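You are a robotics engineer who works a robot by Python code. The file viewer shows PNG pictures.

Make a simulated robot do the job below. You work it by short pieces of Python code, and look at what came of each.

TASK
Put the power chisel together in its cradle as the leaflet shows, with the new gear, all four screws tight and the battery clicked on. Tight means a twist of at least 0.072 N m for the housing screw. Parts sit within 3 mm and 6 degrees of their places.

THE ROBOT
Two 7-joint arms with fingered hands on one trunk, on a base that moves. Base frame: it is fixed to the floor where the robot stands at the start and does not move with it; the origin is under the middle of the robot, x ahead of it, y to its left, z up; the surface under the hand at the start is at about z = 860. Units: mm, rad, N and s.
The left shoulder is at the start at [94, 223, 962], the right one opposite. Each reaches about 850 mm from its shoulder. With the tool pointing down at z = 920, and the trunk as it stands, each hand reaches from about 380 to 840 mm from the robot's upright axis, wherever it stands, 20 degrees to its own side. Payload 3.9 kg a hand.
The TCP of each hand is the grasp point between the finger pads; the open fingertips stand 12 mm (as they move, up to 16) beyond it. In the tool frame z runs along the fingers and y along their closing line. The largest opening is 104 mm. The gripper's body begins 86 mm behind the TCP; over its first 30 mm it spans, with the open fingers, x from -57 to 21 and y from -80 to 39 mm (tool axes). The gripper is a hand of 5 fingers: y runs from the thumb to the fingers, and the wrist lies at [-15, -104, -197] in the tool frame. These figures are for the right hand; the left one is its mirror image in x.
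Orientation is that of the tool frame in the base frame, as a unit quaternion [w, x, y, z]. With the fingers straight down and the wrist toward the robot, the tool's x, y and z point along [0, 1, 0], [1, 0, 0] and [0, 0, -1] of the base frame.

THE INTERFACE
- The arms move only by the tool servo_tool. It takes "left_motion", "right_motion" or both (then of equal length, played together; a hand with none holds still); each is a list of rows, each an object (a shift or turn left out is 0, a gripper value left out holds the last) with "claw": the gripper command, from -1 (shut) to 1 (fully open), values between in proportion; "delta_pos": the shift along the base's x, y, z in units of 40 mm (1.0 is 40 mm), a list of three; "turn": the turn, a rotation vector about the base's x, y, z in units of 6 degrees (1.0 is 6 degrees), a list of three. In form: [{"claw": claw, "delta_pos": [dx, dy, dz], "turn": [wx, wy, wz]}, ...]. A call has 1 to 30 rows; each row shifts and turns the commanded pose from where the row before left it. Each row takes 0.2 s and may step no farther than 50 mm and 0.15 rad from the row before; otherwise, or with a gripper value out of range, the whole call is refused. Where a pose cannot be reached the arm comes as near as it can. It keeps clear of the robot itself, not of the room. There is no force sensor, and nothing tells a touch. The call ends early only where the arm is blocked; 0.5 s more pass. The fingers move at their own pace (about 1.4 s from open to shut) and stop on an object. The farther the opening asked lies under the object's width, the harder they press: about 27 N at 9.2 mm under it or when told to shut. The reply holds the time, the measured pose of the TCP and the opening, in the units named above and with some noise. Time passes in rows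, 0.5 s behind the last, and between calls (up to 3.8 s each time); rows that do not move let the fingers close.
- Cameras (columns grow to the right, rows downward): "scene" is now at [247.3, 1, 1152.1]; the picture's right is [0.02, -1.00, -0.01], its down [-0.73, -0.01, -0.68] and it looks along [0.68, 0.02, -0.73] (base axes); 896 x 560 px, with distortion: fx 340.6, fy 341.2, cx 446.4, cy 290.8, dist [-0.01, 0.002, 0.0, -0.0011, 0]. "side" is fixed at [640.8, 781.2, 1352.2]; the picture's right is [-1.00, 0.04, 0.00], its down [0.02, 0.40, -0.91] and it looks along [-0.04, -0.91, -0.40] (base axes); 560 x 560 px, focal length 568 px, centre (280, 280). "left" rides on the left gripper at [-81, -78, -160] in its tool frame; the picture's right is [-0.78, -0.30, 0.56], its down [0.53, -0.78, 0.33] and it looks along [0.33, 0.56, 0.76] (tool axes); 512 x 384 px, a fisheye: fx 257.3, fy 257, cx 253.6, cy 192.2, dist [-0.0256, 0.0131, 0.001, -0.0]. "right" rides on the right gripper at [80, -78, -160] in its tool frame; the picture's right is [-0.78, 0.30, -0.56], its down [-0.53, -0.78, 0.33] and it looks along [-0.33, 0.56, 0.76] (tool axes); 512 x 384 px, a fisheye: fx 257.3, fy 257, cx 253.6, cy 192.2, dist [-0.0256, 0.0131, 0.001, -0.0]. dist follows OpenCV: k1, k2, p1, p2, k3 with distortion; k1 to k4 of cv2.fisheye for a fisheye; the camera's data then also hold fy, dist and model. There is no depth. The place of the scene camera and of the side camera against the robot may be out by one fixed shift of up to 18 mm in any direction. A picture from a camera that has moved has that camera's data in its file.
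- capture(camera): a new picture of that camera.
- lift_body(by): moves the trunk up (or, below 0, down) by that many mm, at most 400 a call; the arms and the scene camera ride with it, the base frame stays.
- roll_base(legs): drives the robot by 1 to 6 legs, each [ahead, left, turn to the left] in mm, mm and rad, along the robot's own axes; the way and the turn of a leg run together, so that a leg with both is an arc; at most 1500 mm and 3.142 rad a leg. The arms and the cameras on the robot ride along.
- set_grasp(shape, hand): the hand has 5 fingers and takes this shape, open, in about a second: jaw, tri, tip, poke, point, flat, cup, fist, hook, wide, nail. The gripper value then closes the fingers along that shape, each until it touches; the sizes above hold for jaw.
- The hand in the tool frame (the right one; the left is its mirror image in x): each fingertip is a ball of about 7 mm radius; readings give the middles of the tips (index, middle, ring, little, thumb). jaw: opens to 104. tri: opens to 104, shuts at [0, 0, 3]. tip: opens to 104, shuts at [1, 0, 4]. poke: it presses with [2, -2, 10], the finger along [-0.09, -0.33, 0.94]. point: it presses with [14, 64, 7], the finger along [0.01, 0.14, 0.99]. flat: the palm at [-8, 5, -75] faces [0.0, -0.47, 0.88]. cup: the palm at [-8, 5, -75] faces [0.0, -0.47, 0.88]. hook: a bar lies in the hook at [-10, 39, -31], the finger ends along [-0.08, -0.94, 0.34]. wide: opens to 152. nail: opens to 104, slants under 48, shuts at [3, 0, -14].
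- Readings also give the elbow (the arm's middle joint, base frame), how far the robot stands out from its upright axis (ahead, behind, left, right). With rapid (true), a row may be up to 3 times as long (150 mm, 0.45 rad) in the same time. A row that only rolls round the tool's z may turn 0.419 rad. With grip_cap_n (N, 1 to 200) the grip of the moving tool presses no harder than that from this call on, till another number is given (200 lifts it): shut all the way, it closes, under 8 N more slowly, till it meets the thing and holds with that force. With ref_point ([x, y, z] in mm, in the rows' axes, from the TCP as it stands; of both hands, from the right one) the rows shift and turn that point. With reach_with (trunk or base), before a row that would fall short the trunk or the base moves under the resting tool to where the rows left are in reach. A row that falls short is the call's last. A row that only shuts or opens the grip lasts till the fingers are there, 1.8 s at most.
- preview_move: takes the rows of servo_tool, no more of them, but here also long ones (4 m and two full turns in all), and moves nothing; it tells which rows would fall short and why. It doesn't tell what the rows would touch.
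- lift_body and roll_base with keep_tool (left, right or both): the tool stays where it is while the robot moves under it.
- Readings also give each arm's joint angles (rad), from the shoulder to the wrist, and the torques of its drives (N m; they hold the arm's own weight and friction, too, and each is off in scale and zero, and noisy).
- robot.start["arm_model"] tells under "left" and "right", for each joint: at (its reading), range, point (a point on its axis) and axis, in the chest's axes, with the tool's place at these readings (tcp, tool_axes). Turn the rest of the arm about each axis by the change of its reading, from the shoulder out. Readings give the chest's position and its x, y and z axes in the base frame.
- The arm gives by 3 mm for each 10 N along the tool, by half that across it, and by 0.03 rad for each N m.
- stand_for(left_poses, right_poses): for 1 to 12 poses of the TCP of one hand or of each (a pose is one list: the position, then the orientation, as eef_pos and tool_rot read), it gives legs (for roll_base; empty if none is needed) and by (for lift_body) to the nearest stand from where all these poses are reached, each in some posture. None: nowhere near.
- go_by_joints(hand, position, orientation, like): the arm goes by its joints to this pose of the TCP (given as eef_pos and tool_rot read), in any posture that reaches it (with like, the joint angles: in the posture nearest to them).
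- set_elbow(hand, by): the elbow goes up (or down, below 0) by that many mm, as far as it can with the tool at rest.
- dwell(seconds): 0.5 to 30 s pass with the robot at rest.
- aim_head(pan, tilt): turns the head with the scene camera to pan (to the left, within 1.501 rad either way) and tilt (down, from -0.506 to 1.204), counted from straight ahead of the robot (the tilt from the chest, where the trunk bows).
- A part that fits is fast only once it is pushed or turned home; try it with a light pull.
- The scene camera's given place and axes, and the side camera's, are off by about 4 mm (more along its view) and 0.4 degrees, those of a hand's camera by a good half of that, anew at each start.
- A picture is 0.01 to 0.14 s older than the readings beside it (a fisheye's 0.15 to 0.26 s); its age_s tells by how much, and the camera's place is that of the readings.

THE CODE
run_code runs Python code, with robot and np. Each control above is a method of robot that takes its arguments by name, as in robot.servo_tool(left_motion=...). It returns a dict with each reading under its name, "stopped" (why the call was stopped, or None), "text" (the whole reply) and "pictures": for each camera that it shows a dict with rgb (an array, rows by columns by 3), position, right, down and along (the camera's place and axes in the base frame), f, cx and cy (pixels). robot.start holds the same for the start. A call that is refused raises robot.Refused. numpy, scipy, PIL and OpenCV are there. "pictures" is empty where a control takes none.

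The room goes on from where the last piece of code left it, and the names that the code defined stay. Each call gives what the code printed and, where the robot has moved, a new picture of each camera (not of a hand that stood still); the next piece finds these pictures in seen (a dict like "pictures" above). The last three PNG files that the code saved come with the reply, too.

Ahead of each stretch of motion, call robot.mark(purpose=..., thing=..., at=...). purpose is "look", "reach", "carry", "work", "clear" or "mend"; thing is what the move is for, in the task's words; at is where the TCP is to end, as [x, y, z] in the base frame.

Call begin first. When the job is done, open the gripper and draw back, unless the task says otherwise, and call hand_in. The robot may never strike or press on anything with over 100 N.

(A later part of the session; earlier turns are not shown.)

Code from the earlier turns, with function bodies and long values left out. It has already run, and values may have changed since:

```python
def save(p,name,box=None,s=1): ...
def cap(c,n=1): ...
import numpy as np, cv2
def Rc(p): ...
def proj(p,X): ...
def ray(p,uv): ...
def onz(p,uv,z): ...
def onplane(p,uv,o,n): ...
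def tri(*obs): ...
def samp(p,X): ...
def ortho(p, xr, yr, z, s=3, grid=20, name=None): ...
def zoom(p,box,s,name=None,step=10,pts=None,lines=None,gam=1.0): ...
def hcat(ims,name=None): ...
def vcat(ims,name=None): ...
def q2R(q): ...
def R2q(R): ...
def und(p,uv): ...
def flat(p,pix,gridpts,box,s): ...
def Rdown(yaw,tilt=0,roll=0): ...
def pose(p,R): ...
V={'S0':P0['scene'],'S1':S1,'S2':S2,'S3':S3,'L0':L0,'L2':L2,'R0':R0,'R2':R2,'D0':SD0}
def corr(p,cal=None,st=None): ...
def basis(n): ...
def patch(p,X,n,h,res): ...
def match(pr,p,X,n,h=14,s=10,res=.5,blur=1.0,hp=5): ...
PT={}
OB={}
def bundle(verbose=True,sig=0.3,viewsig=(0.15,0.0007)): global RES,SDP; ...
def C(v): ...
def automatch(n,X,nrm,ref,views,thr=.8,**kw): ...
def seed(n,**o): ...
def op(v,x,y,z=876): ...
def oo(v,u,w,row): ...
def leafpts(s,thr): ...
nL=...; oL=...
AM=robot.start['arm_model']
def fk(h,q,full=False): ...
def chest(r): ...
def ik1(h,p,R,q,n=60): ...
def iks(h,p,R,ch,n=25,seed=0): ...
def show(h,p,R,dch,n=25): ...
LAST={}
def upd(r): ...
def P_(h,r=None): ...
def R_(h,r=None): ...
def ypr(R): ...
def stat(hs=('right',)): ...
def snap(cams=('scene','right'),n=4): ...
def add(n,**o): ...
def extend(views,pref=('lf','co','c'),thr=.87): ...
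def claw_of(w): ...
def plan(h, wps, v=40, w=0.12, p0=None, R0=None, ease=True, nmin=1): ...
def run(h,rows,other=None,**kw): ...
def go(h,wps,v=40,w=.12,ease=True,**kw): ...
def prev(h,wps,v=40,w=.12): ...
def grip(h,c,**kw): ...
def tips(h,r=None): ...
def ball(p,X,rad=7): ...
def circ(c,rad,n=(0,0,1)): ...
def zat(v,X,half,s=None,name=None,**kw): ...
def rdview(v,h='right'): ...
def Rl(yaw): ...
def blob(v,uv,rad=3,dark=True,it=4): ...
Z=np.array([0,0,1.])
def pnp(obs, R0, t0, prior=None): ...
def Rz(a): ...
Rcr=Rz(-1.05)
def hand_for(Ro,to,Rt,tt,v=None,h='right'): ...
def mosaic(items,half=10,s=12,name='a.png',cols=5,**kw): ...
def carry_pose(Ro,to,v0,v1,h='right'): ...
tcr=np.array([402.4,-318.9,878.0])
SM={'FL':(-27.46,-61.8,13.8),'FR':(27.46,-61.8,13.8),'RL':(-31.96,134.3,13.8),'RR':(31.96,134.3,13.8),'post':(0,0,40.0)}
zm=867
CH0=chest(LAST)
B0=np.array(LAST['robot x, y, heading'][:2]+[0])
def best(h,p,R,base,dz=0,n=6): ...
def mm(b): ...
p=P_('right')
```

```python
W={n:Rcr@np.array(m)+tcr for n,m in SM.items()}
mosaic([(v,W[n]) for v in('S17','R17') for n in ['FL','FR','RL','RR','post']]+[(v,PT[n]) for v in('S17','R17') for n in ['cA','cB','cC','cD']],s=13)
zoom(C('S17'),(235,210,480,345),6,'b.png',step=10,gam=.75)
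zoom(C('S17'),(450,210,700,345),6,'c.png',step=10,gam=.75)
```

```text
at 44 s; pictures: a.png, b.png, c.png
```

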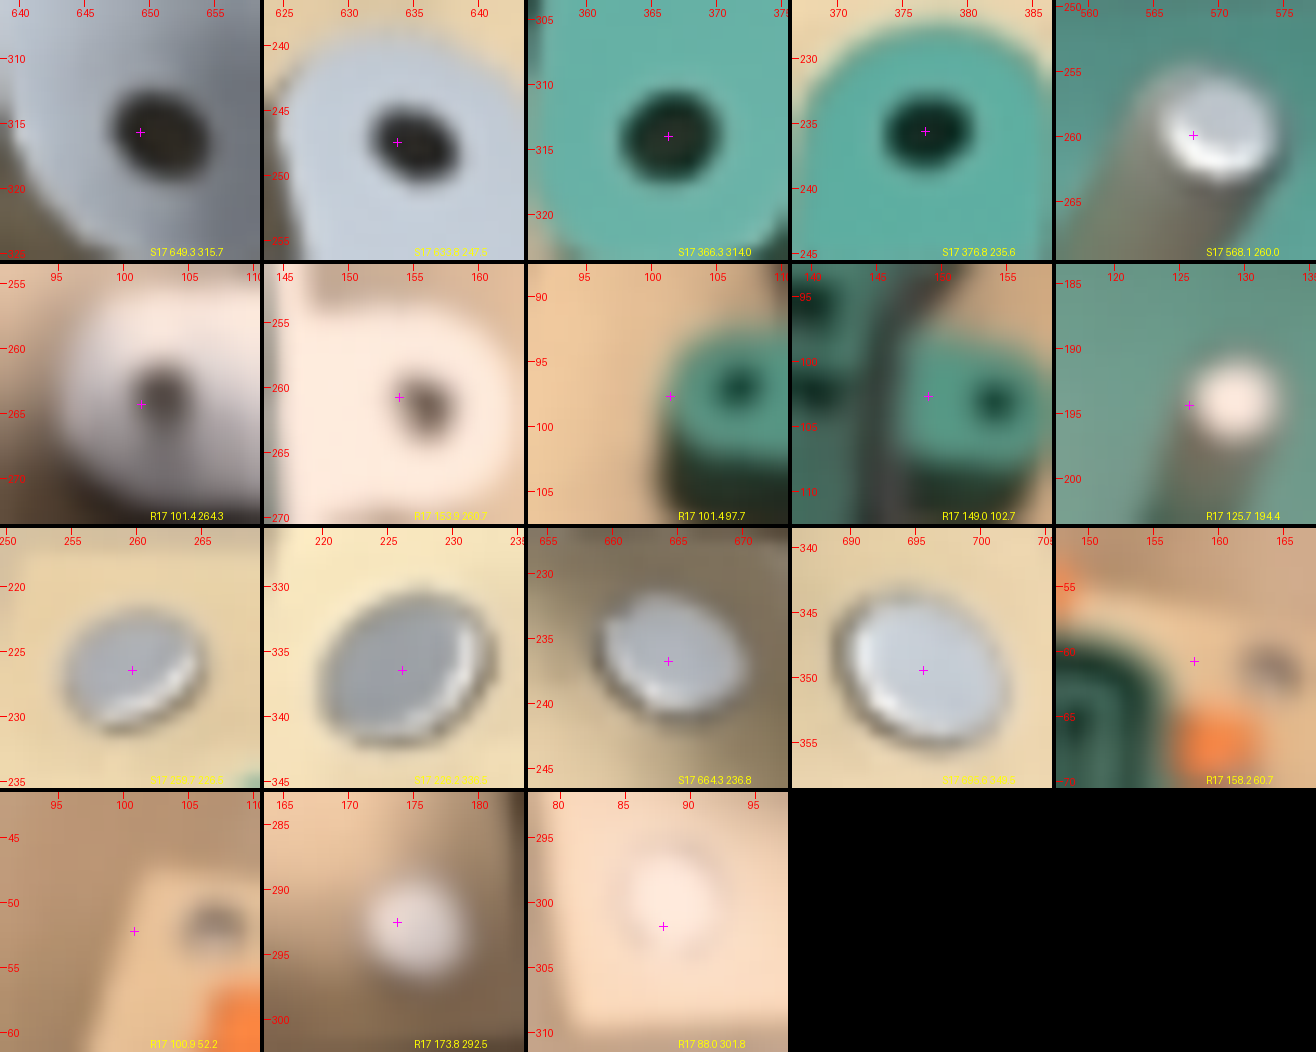

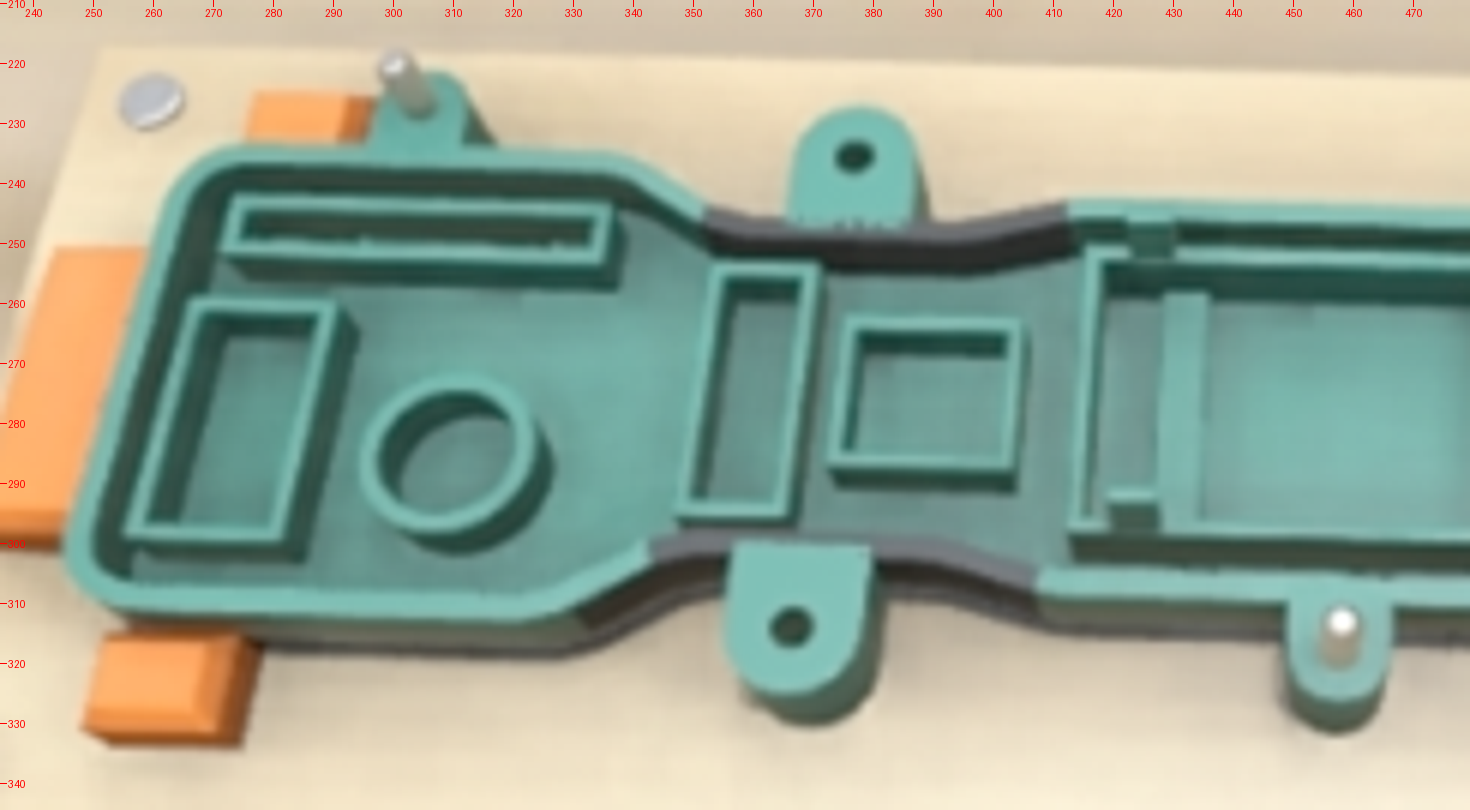

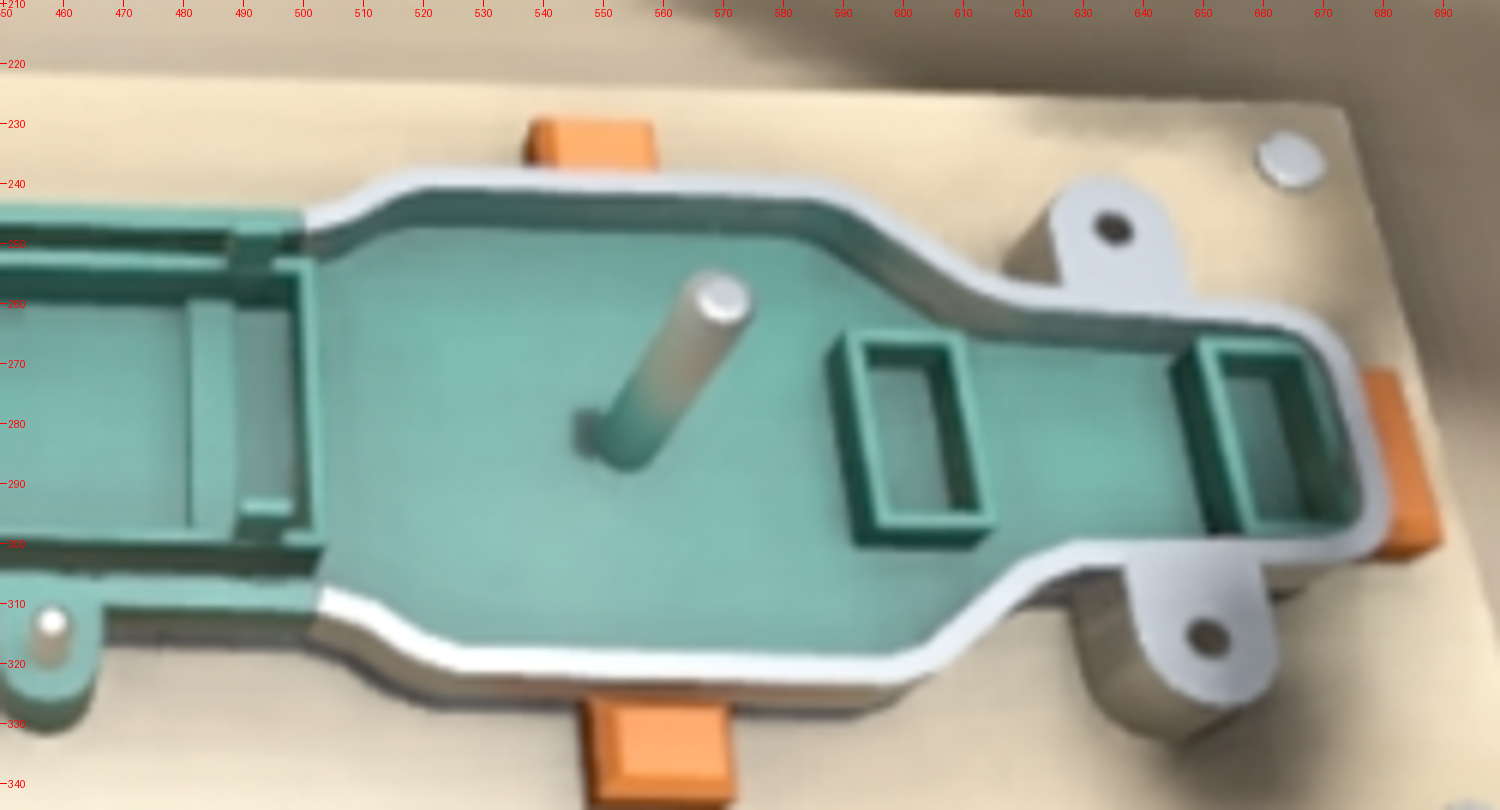

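```python
print(V['R17']['age_s'],V['R17']['position'],V['R17']['along'],V['R17']['right'])
snap(('scene','right','left','side'),8)
print(V['R18']['age_s'],V['R18']['position'],V['R18']['along'],V['R18']['right'])
r=robot.capture(camera='right'); print(r['text'],r['taken'])
mosaic([(v,W[n]) for v in('S18','R18') for n in ['FL','FR','RL','RR','post']]+[(v,PT[n]) for v in('S18','R18') for n in ['cA','cB','cC','cD']],s=13)
```

```text
0.182 [ 369.5 -399.5 1148.2] [ 0.59  0.27 -0.76] [ 0.81 -0.21  0.55]
views ['S18', 'R18', 'L18', 'D18']
0.182 [ 369.5 -399.5 1148.2] [ 0.59  0.27 -0.76] [ 0.81 -0.21  0.55]
taken
at 44 s; pictures: a.png
```

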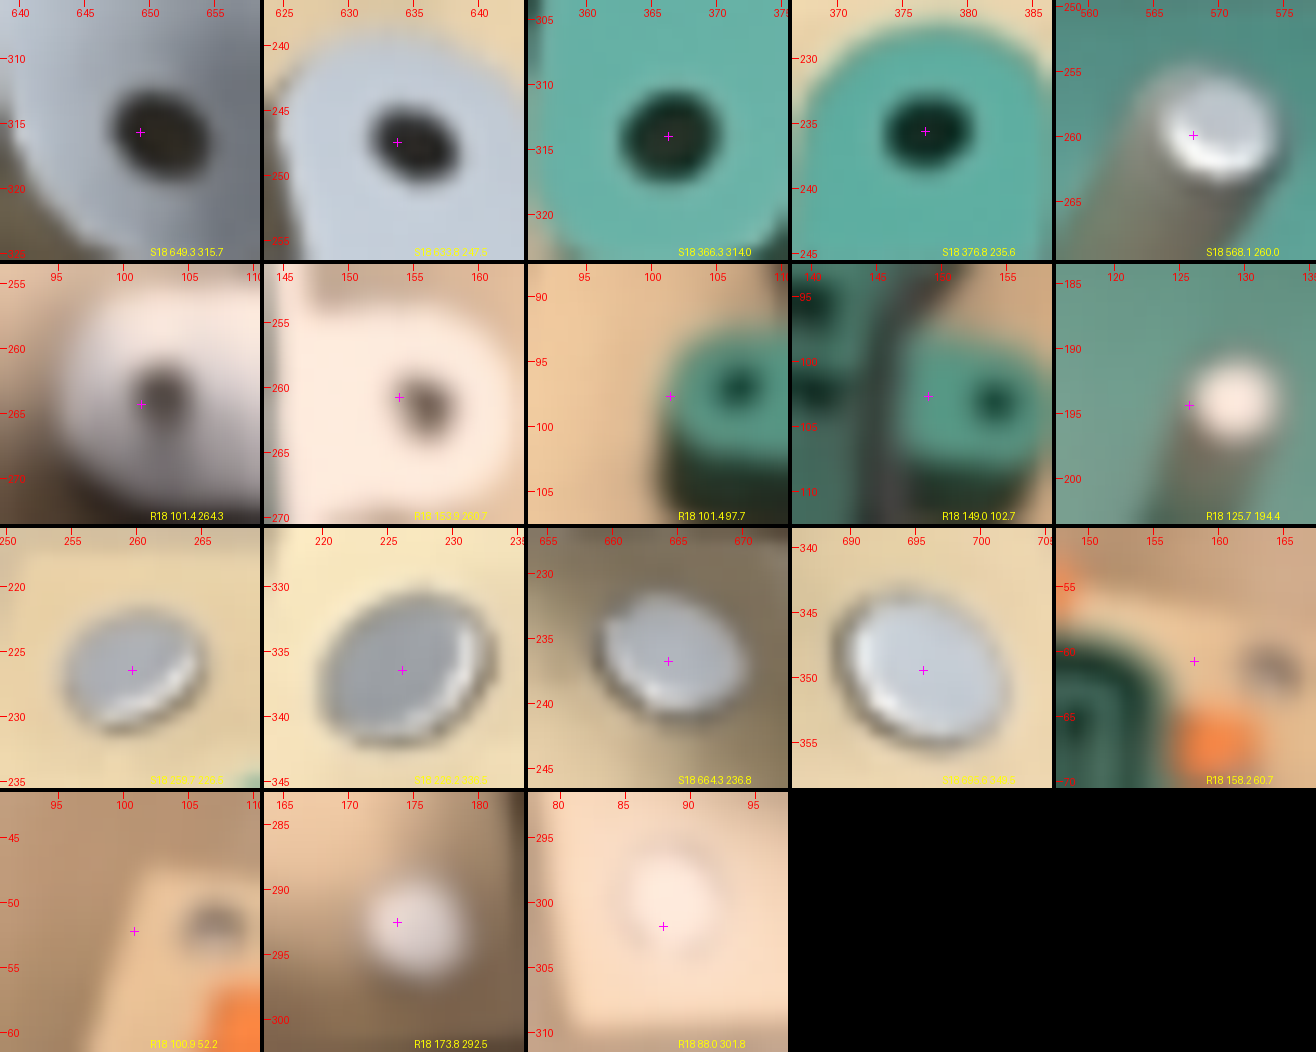

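```python
_snap=snap
def snap(cams=('scene','right'),wait=0.5):
    if wait: upd(robot.dwell(seconds=wait))
    return _snap(cams,1)
for k in ('S18','R18'): V.pop(k)
snap(('scene','right','left')); stat()
print(V['R19']['age_s'],V['R19']['position'],V['R19']['along'],V['R19']['right'])
mosaic([(v,W[n]) for v in('S19','R19') for n in ['FL','FR','RL','RR','post']]+[(v,PT[n]) for v in('S19','R19') for n in ['cA','cB','cC','cD']],s=13)
```

```text
views ['S19', 'R19', 'L19']
right t 44.1 [ 479.5 -379.9  988.2] yaw/pitch/roll [55.09 -0.22  0.07] open 63.0 q [ 2.57  1.01 -1.58  2.09  2.06 -1.24  0.23] elbow [310.1, -737.6, 1084.7]
0.158 [ 369.5 -399.4 1148. ] [ 0.59  0.27 -0.76] [ 0.81 -0.21  0.56]
at 44 s; pictures: scene, side, a.png
```

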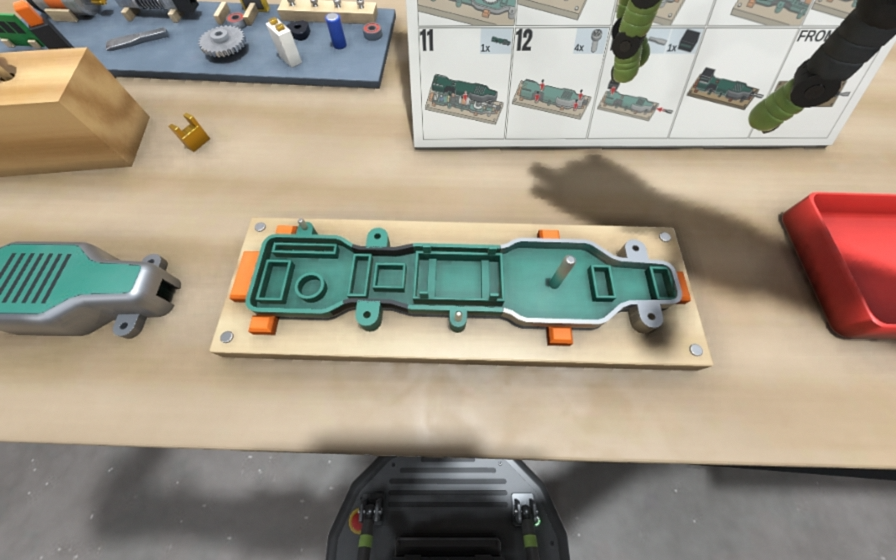

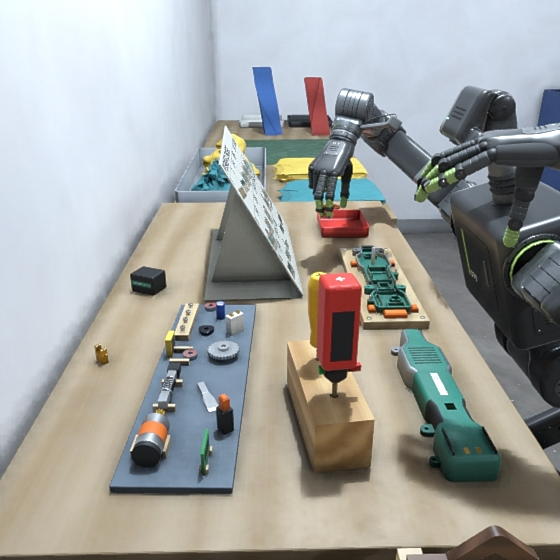

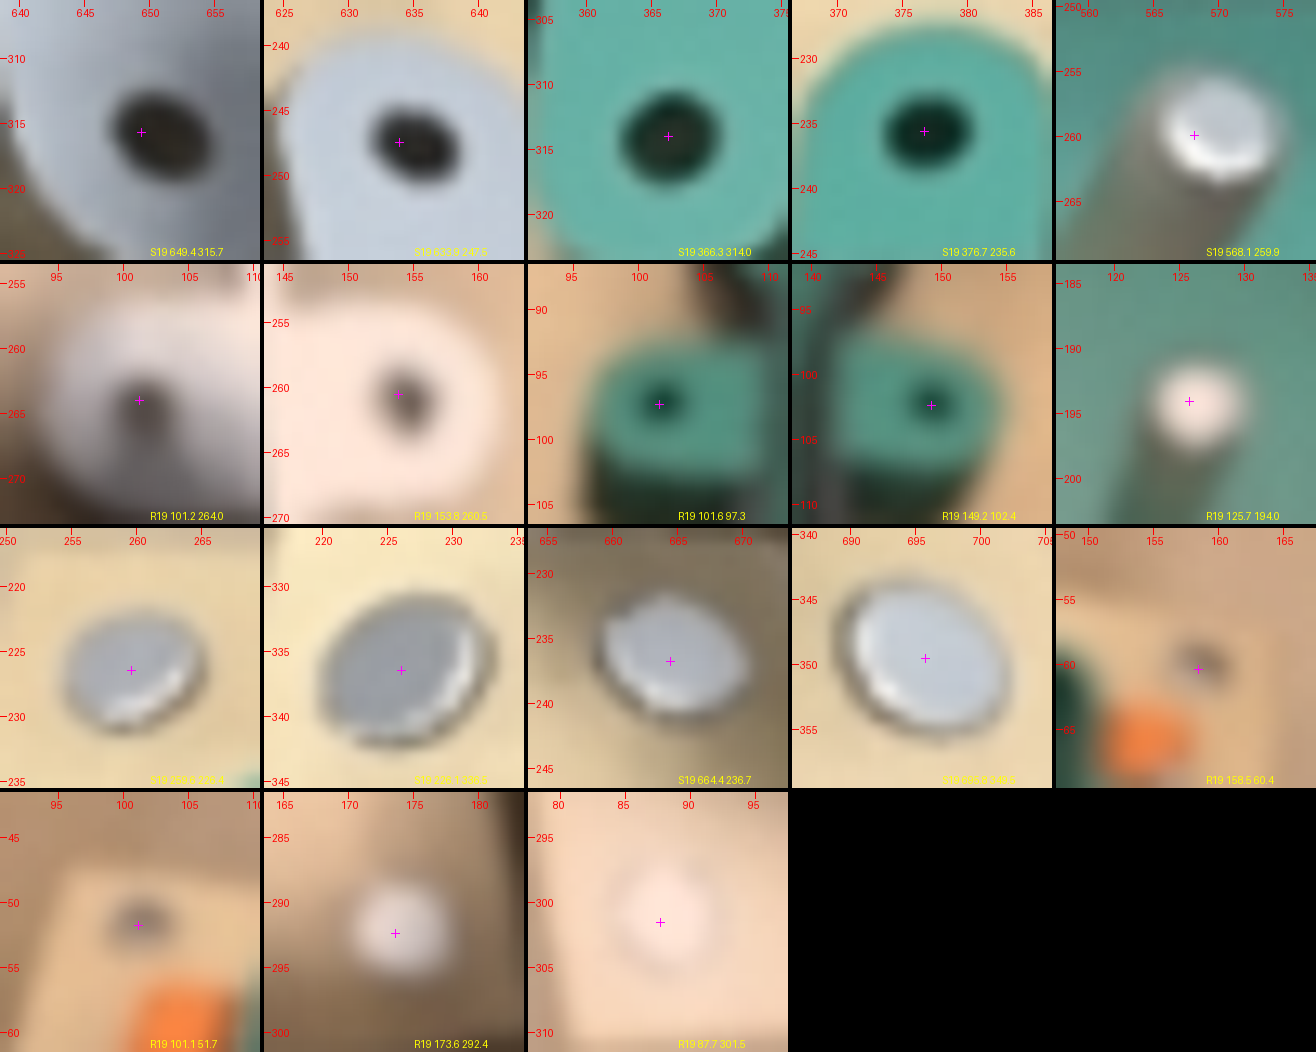

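```python
src=open('ba.py').read()
src=src.replace("([viewsig[0]]*3+[viewsig[1]]*3)*len(views)]","np.concatenate([np.array([viewsig[0]]*3+[viewsig[1]]*3)*LOOSE.get(v,1) for v in views])]")
open('ba.py','w').write(src)
LOOSE={'R11':6,'R15':6,'R16':6,'R13':10,'R17':20}
i0=src.index('def bundle'); i1=src.index('def C(v)'); exec(src[i0:i1])
for n,s,r_ in [('FL',(651.0,316.1),(101.5,264.3)),('FR',(635.1,247.8),(154.5,261.1)),('RL',(366.5,314.0),(101.7,97.1)),('RR',(377.0,235.8),(149.4,102.2)),('post',(569.9,259.6),(126.3,194.2))]:
    add(n+'c',S19=s,R19=r_)
add('cA',S19=(259.8,226.4),R19=(158.6,60.1)); add('cB',S19=(226.2,336.3),R19=(101.3,51.7)); add('cC',S19=(664.5,236.4),R19=(174.1,292.2)); add('cD',S19=(695.5,349.5),R19=(88,301.2))
extend(['S19','R19'],pref=('lf',))
bundle(sig=.2)
for k in [k for k,v in RES.items() if v>1.0]: print(k,RES[k]); del OB[k]
for n in ['FLc','FRc','RLc','RRc','postc','cA','cB','cC','cD']: print(n,PT[n],SDP[n])
f=(PT['FLc']+PT['FRc'])/2; b=(PT['RLc']+PT['RRc'])/2; Y=(b-f); Y[2]=0; print(np.linalg.norm(Y)); Y/=np.linalg.norm(Y); X=np.cross(Y,Z)
Rs=np.array([X,Y,Z]).T; ts=f+Y*((PT['postc']-f)@Y); ts[2]=878
print(ts,np.degrees(np.arctan2(-Y[0],Y[1])),{n:Rs.T@(PT[n]-ts) for n in ['FLc','FRc','RLc','RRc','postc']})
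```

```text
added 39
scene [-1.76 -2.41  0.33] [-0.12  0.    0.12] sd [0.27 0.36 0.27] [0.04 0.02 0.02]
left [2.21 0.32 0.37] [ 0.21 -0.25 -0.03] sd [0.33 0.36 0.26] [0.05 0.05 0.03]
right [ 2.3  -0.39 -3.99] [0.02 0.05 0.06] sd [0.25 0.22 0.21] [0.04 0.04 0.03]
side [-3.85 13.36 -2.56] [ 0.09  0.02 -0.02] sd [4.7  4.82 5.5 ] [0.27 0.27 0.22]
shift [  3.59   1.66 -11.95] [0.33 0.32 0.48]
{}
{'D0': (2, 0.01), 'L0': (14, 0.06), 'L10': (47, 0.1), 'L2': (90, 0.08), 'R0': (52, 0.15), 'R10': (7, 0.17), 'R11': (4, 0.09), 'R14': (2, 0.63), 'R15': (3, 0.13), 'R16': (2, 0.02), 'R19': (35, 0.12), 'R2': (43, 0.15), 'S0': (55, 0.06), 'S1': (76, 0.09), 'S10': (51, 0.09), 'S14': (21, 0.08), 'S15': (21, 0.06), 'S16': (1, 0.05), 'S19': (22, 0.11), 'S2': (115, 0.16), 'S3': (83, 0.08)}
('cD', 'R14') 1.038209532003799
FLc [ 373.59 -380.7   892.15] [0.22 0.24 0.48]
FRc [ 428.93 -382.02  891.37] [0.28 0.25 0.48]
RLc [ 372.98 -183.88  891.91] [0.28 0.29 0.62]
RRc [ 436.9  -185.05  891.67] [0.36 0.29 0.58]
postc [ 402.46 -319.48  918.71] [0.24 0.19 0.42]
cA [453.87 -83.89 878.11] [0.23 0.23 0.34]
cB [359.84 -82.18 878.37] [0.21 0.22 0.35]
cC [ 447.69 -416.89  878.52] [0.17 0.16 0.3 ]
cD [ 353.91 -415.44  878.4 ] [0.17 0.17 0.33]
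196.92854537954713
[ 402.41 -319.48  878.  ] -1.070772219330768 {'FLc': array([-27.68, -61.75,  14.15]), 'FRc': array([ 27.68, -62.04,  13.37]), 'RLc': array([-31.97, 135.02,  13.91]), 'RRc': array([ 31.97, 135.05,  13.67]), 'postc': array([ 0.05, -0.  , 40.71])}
at 44 s; pictures: none, as the robot has not moved
```

```python
SM={'FL':(-27.6,-61.9,13.8),'FR':(27.6,-61.9,13.8),'RL':(-32,135,13.8),'RR':(32,135,13.8),'post':(0,0,40.5)}
def inframe(p,R,t):
    q=dict(p); q['position']=R.T@(p['position']-t)
    for a in ('right','down','along'): q[a]=R.T@p[a]
    return q
ob14=[('S14',SM['FL'],(658.37,283.09)),('S14',SM['FR'],(642.08,209.53)),('S14',SM['RL'],(327.65,255.24)),('S14',SM['post'],(578.6,206.5)),
    ('R14',SM['FL'],(101.37,96.96)),('R14',SM['FR'],(52.03,146.16)),('R14',SM['post'],(154,151))]
R14s,t14s=pnp(ob14,np.eye(3),np.array([415,-300,930.]))
SV={'S19':inframe(C('S19'),Rs,ts),'R19':inframe(C('R19'),Rs,ts),'S14':inframe(C('S14'),R14s,t14s),'R14':inframe(C('R14'),R14s,t14s),'L19':inframe(C('L19'),Rs,ts)}
# outer rim corners picked in S19 and S14
for n,a,b in [('pcb far-rear',(273.2,241.8),(211.3,160)),('pcb far-front',(336.7,243),(295.7,170)),('pcb near-front',(334.8,253.5),(292.3,181.3)),('blk far-rear',(265.8,258.8),(200.3,178.8)),('blk near-rear',(255,299.3),(180,226.3)),('blk near-front',(281.3,299.8),(216,229.8)),
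              ('cap',(309.3,284.8),(255.2,215.3)),('flt near-rear',(347.2,296.3),(303.8,232.8)),('g1 far-rear',(590,264.3),(593.6,222.6)),('g1 near-front',(615.3,298),(620.5,261.5)),('g2 far-rear',(649,265.5),(656.2,230.2)),('mot near-front',(503.5,300.5),(496.5,252.5)),('pin1',(300.3,220.5),(249,134.5))]:
    print(n,tri((SV['S19'],a),(SV['S14'],b)))
vcat([ortho(SV[v],(-45,45),(-95,230),11,s=4.5,grid=10) for v in ('S19','S14','R19')],'a.png')
```

```text
res [[0.1, -0.0], [-0.0, -0.2], [0.1, -0.1], [0.2, 0.6], [0.6, -0.1], [-0.1, 0.6], [0.0, 0.1]]
pcb far-rear (array([ 26.1, 215.4,  10.5]), [[-0.0, 0.0], [0.0, -0.0]])
pcb far-front (array([ 26.7, 166.1,  10.2]), [[0.2, -0.0], [-0.2, -0.0]])
pcb near-front (array([ 16.4, 165.4,  11.9]), [[0.2, -0.0], [-0.2, -0.0]])
blk far-rear (array([ 10.9, 216.9,  11. ]), [[0.4, -0.1], [-0.5, 0.0]])
blk near-rear (array([-21.9, 216.9,  10.4]), [[0.2, -0.1], [-0.3, 0.1]])
blk near-front (array([-21.9, 197.8,  10.9]), [[0.1, -0.0], [-0.1, 0.0]])
cap (array([ -9.3, 180.5,  10.2]), [[-0.0, 0.0], [0.0, -0.0]])
flt near-rear (array([-18. , 151.3,  11.2]), [[-0.1, 0.0], [0.2, 0.0]])
g1 far-rear (array([ 13. , -26.1,  12. ]), [[-0.0, -0.0], [0.0, 0.0]])
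g1 near-front (array([-13.6, -40.9,  11.1]), [[0.1, 0.1], [-0.1, -0.1]])
g2 far-rear (array([ 13.3, -70.5,  11.9]), [[0.1, 0.1], [-0.1, -0.1]])
mot near-front (array([-19.5,  40.3,  15.2]), [[-0.0, -0.0], [0.0, 0.0]])
pin1 (array([ 37.2, 191.5,  23.6]), [[-0.0, 0.0], [0.0, 0.0]])
at 44 s; pictures: a.png
```

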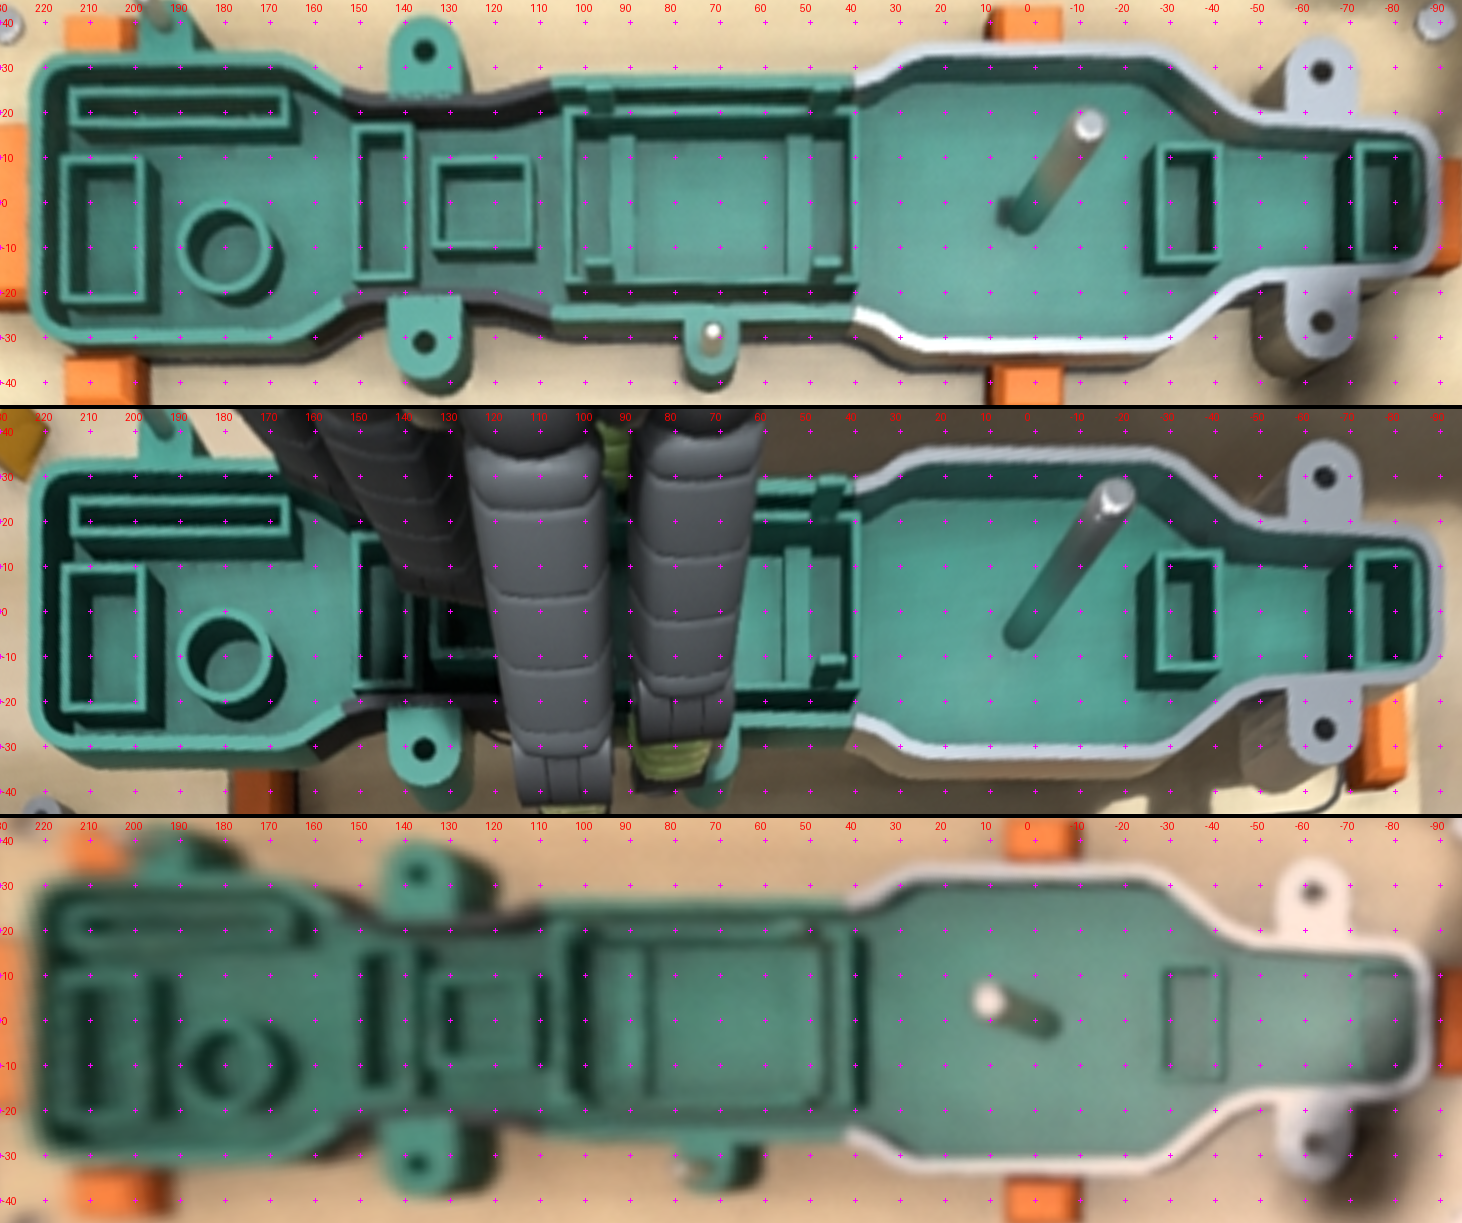

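```python
vcat([ortho(SV[v],(-30,32),(100,225),11,s=11,grid=5) for v in ('S19','S14')],'a.png')
vcat([ortho(SV[v],(-22,22),(-92,-18),11,s=12,grid=5) for v in ('S19','S14')],'b.png')
vcat([ortho(SV[v],(-42,32),(30,112),14,s=9,grid=5) for v in ('S19','S14')],'c.png')
```

```text
at 44 s; pictures: a.png, b.png, c.png
```

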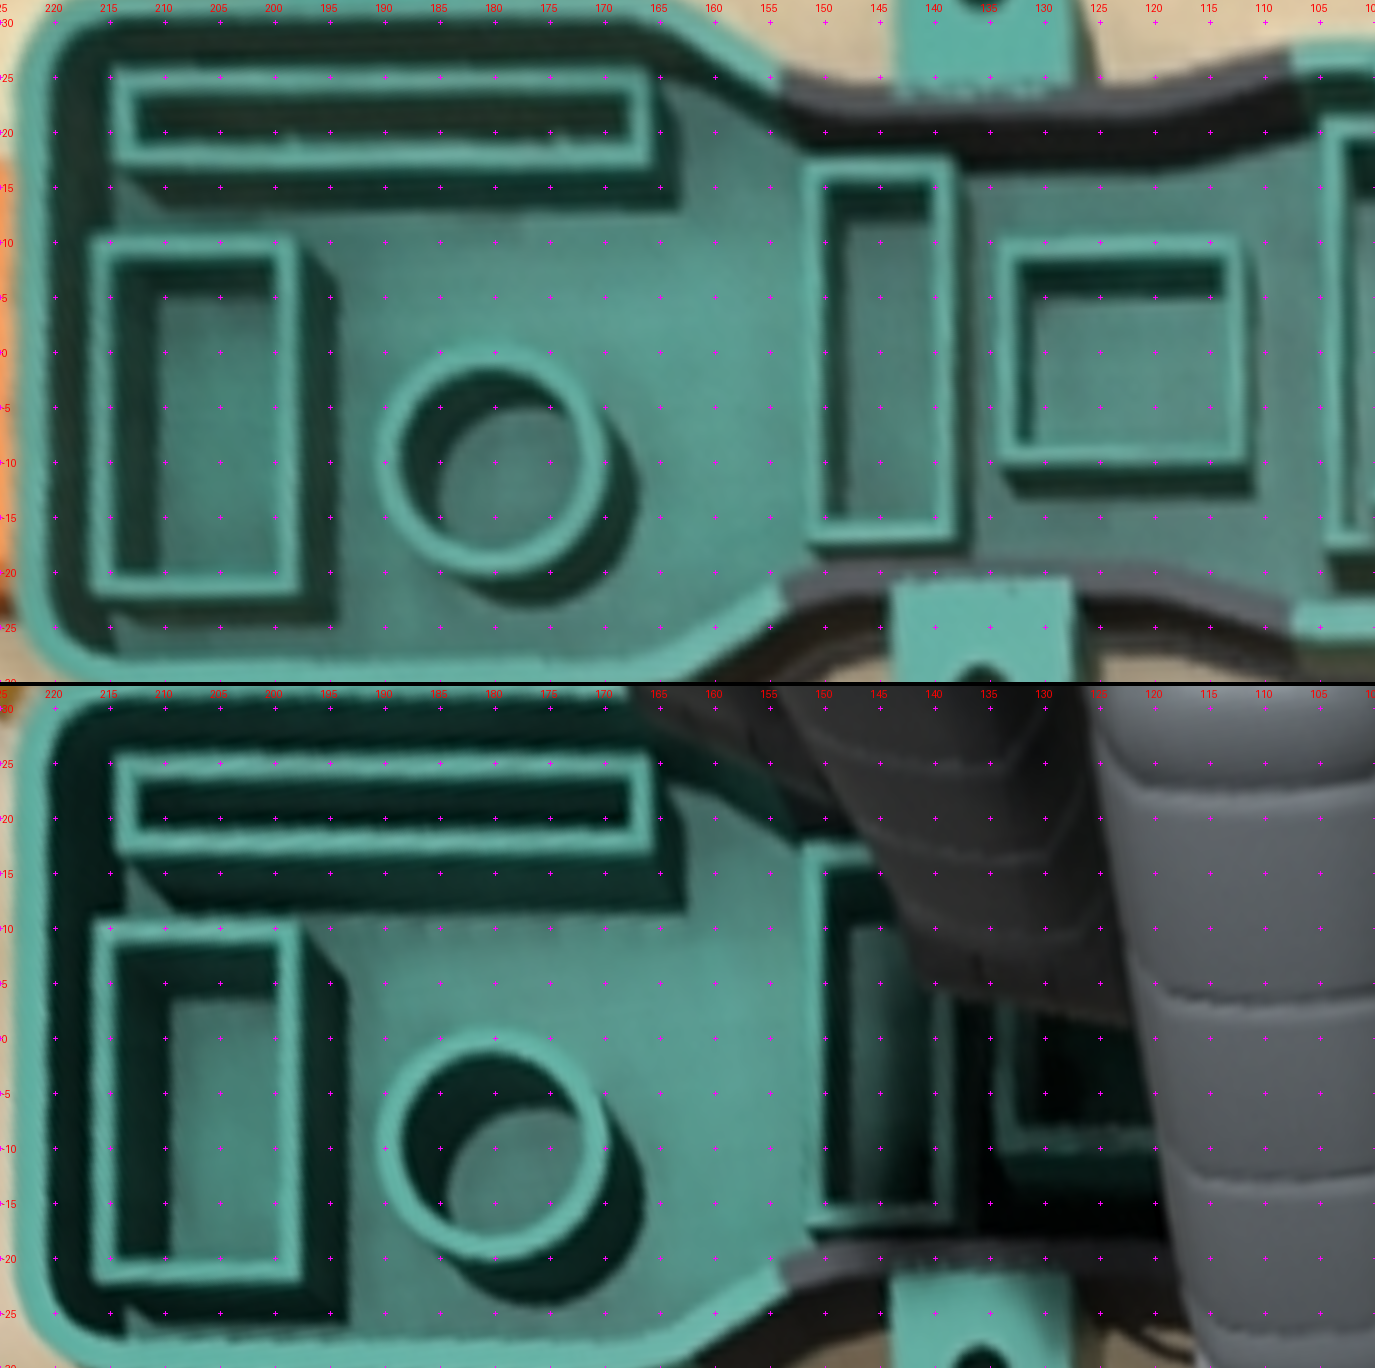

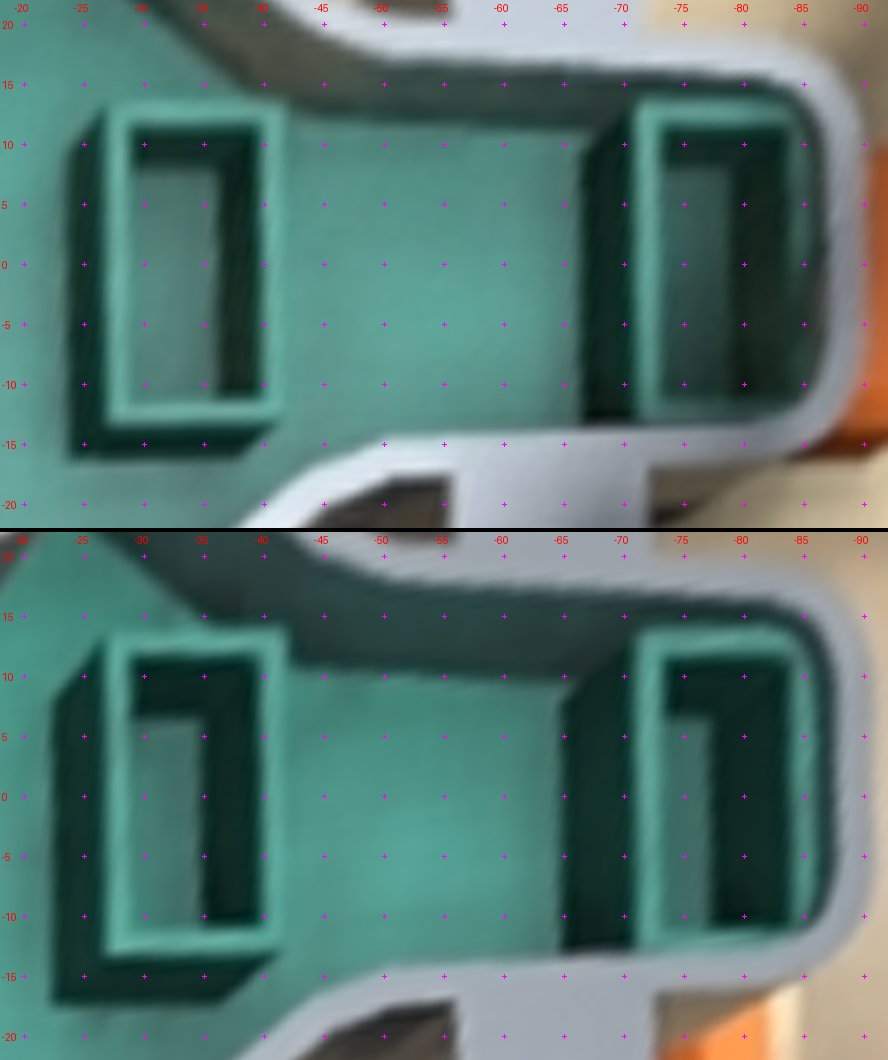

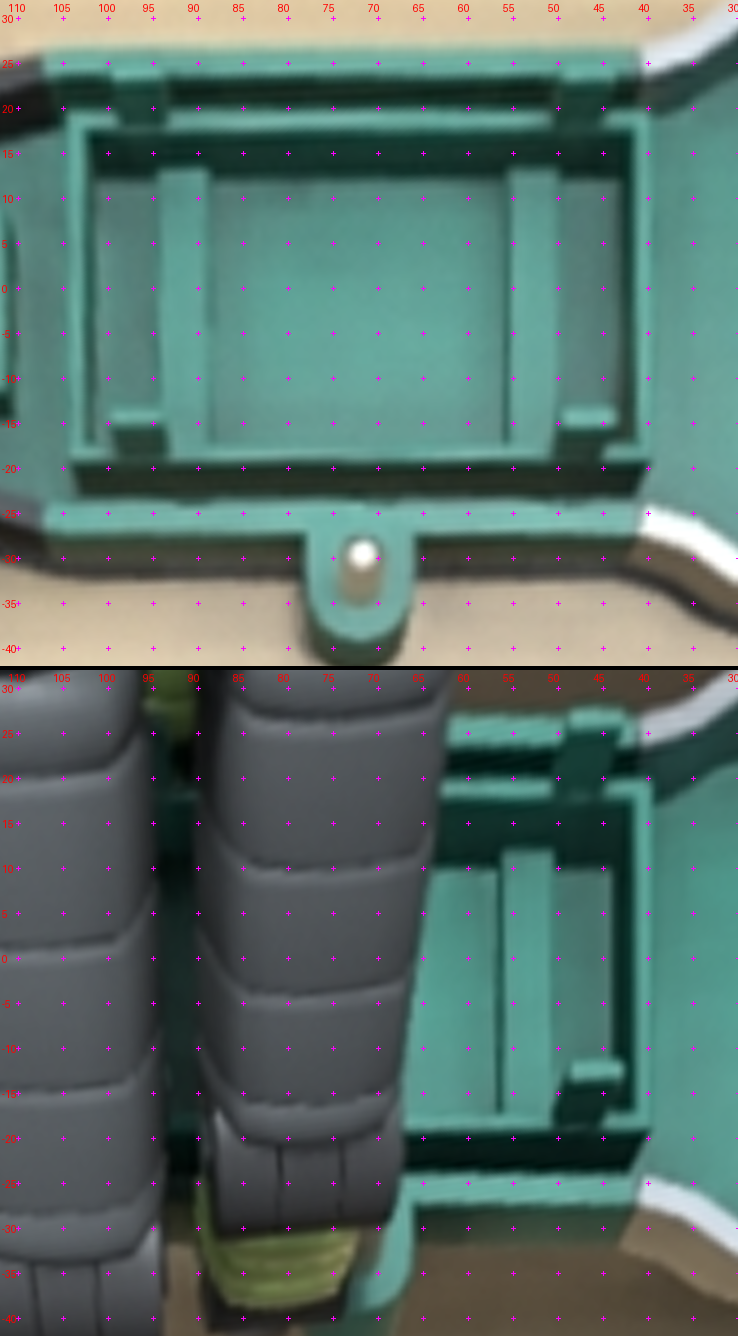

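```python
POCK={'pcb':(21.1,189.9,4.6,45),'blk':(-6.0,206.9,29,15),'cap':(-9.8,180.0,17,17),'flt':(0,145,31.3,9.7),'sw':(0,123,16.7,18.8),'mot':(0,71.8,35.2,61),'g1':(0,-34.1,23,11),'g2':(0,-78.1,23,11)}
def Wsh(x,y,z): return Rs@np.array([x,y,z],float)+ts
robot.mark(purpose="reach",thing="first bearing",at=[734,-149,879])
r=upd(robot.roll_base(legs=[[-28,196,-0.011]]))
r=upd(robot.aim_head(pan=-0.42,tilt=0.6))
r=upd(robot.set_grasp(shape='tip',hand='right')); print(r['robot x, y, heading'],r['right_fingertips']); stat()
snap(('scene','right','left'),wait=0)
def segd(a,b,c,d):
    t=np.linspace(0,1,25)[:,None]; A=a+t*(b-a); B=c+t*(d-c); return np.linalg.norm(A[:,None]-B[None],axis=-1).min()
OBST={'leafL':([565,-205,860],[708,-204,1122],0),'leafB':([752,-201,860],[708,-204,1122],0),'leafT':([708,-204,1122],[718,-616,1125],0),'ydrv':([545,128,930],[525,135,1045],15),'rdrv':([535,205,930],[520,210,1075],28)}
def clear(h,p,R,q0=None):
    c,Rc_=chest(LAST); q,e=ik1(h,Rc_.T@(np.array(p,float)-c),Rc_.T@R,LAST[h+'_joint angles'] if q0 is None else q0)
    pts=fk(h,q,True)[2]@Rc_.T+c; s=1 if h=='right' else -1; T=lambda v:np.array(p)+R@(np.array(v)*[s,1,1])
    parts={'fore':(pts[3],pts[5],48),'upper':(pts[1],pts[3],55),'palm':(pts[5],T([-15,-20,-95]),45),'little':(T([-46,-30,-110]),T([-46,18,-62]),13),'index':(T([8,25,-70]),T([3,32,-35]),11),'cam':(T([60,-85,-175]),T([80,-78,-160]),24)}
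    out={}
    for on,(a,b,ro) in OBST.items():
        d={k:segd(v[0],v[1],np.array(a,float),np.array(b,float))-v[2]-ro for k,v in parts.items()}; k=min(d,key=d.get)
        if d[k]<60: out[on]=(k,round(d[k]))
    print(np.round(p),'ikerr %.3f'%e,'q',q,'elbow',pts[3].round(),out); return q
q=None
for p,R in [([560,-120,975],Rdown(20,0,-8)),([690,-125,940],Rdown(-10,0,-15)),([734,-149,905],Rdown(-20,0,-18)),([734,-149,879],Rdown(-20,0,-18))]: q=clear('right',p,R,q)
```

```text
[40.9, -51.3, -0.006] [[1.7, 57.8, 1.7], [-9.0, -2.6, -44.4], [-25.0, -6.7, -55.0], [-35.8, -8.1, -62.0], [0.2, -59.0, 1.8]]
right t 48.3 [ 450.2 -188.2  988.6] yaw/pitch/roll [54.36 -0.22  0.07] open 97.5 q [ 2.57  1.01 -1.58  2.09  2.06 -1.24  0.23] elbow [278.7, -541.5, 1083.8]
views ['S20', 'R20', 'L20']
[ 560 -120  975] ikerr 0.000 q [ 2.64  0.54 -1.81  1.85  1.64 -1.27  0.92] elbow [ 341. -424. 1159.] {}
[ 690 -125  940] ikerr 0.000 q [ 2.49  0.16 -2.01  1.25  1.56 -1.43  1.09] elbow [ 400. -304. 1143.] {'leafL': ('little', 48), 'leafB': ('little', 39)}
[ 734 -149  905] ikerr 0.000 q [ 2.37  0.04 -2.09  0.97  1.54 -1.47  1.07] elbow [ 422. -267. 1108.] {'leafL': ('palm', 55), 'leafB': ('little', 13)}
[ 734 -149  879] ikerr 0.000 q [ 2.34  0.05 -2.1   1.01  1.52 -1.44  1.12] elbow [ 427. -271. 1099.] {'leafB': ('little', 12)}
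at 48 s; pictures: scene, right, left, side
```

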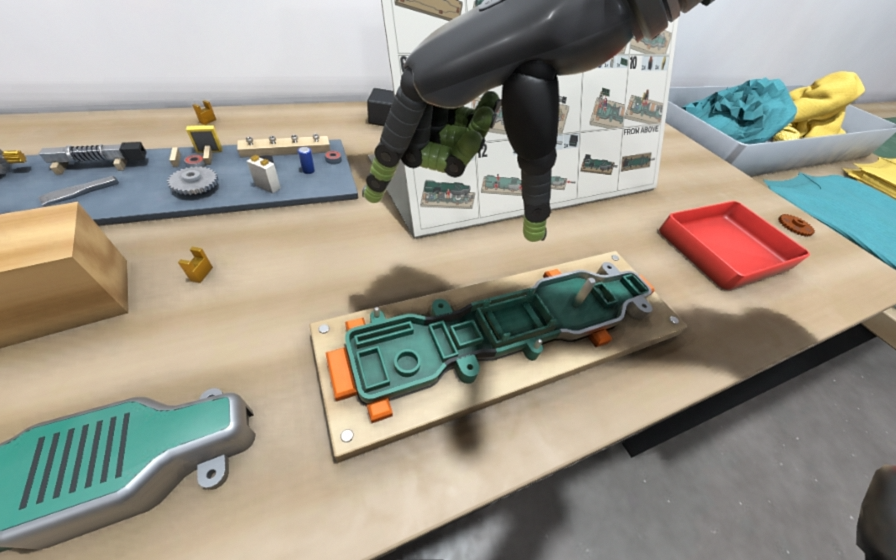

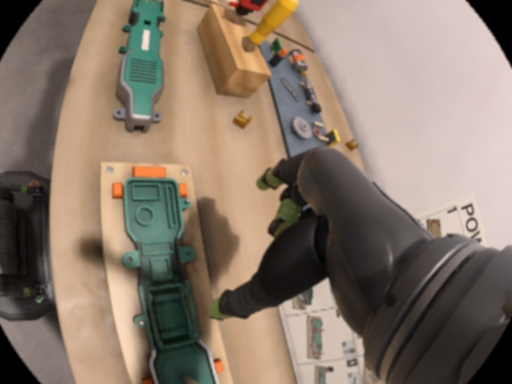

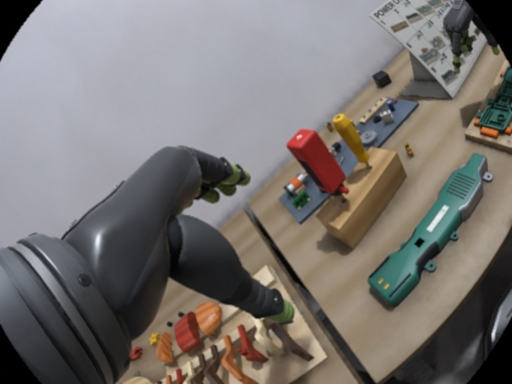

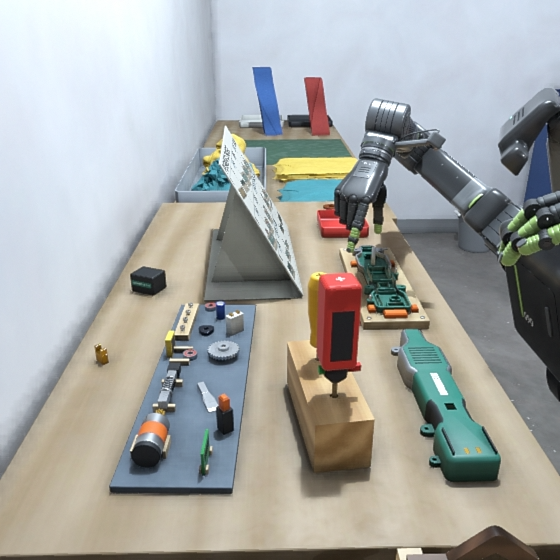

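```python
RgB=Rdown(-18,0,-22)
wp=[([560,-120,975],Rdown(20,0,-10),claw_of(40)),([690,-122,945],Rdown(-10,0,-20)),([728,-143,918],RgB)]
go('right',wp,v=[40,40,25],w=.13); snap(('scene','right','side')); stat(); print(LAST['right_fingertips'])
```

```text
rows 13 err [-0.5  1.4 -1.1] [0.15 0.06 0.09]
views ['S21', 'R21', 'D21']
right t 52.0 [ 727.6 -141.8  916.6] yaw/pitch/roll [-17.86  -0.17 -22.08] open 39.2 q [ 2.38  0.01 -2.08  0.96  1.53 -1.51  1.02] elbow [420.9, -261.3, 1117.5]
[[0.1, 27.4, 3.6], [-8.1, -3.8, -47.3], [-25.3, -6.6, -55.7], [-36.8, -7.4, -61.4], [0.2, -28.3, 3.4]]
at 52 s; pictures: scene, right, side
```

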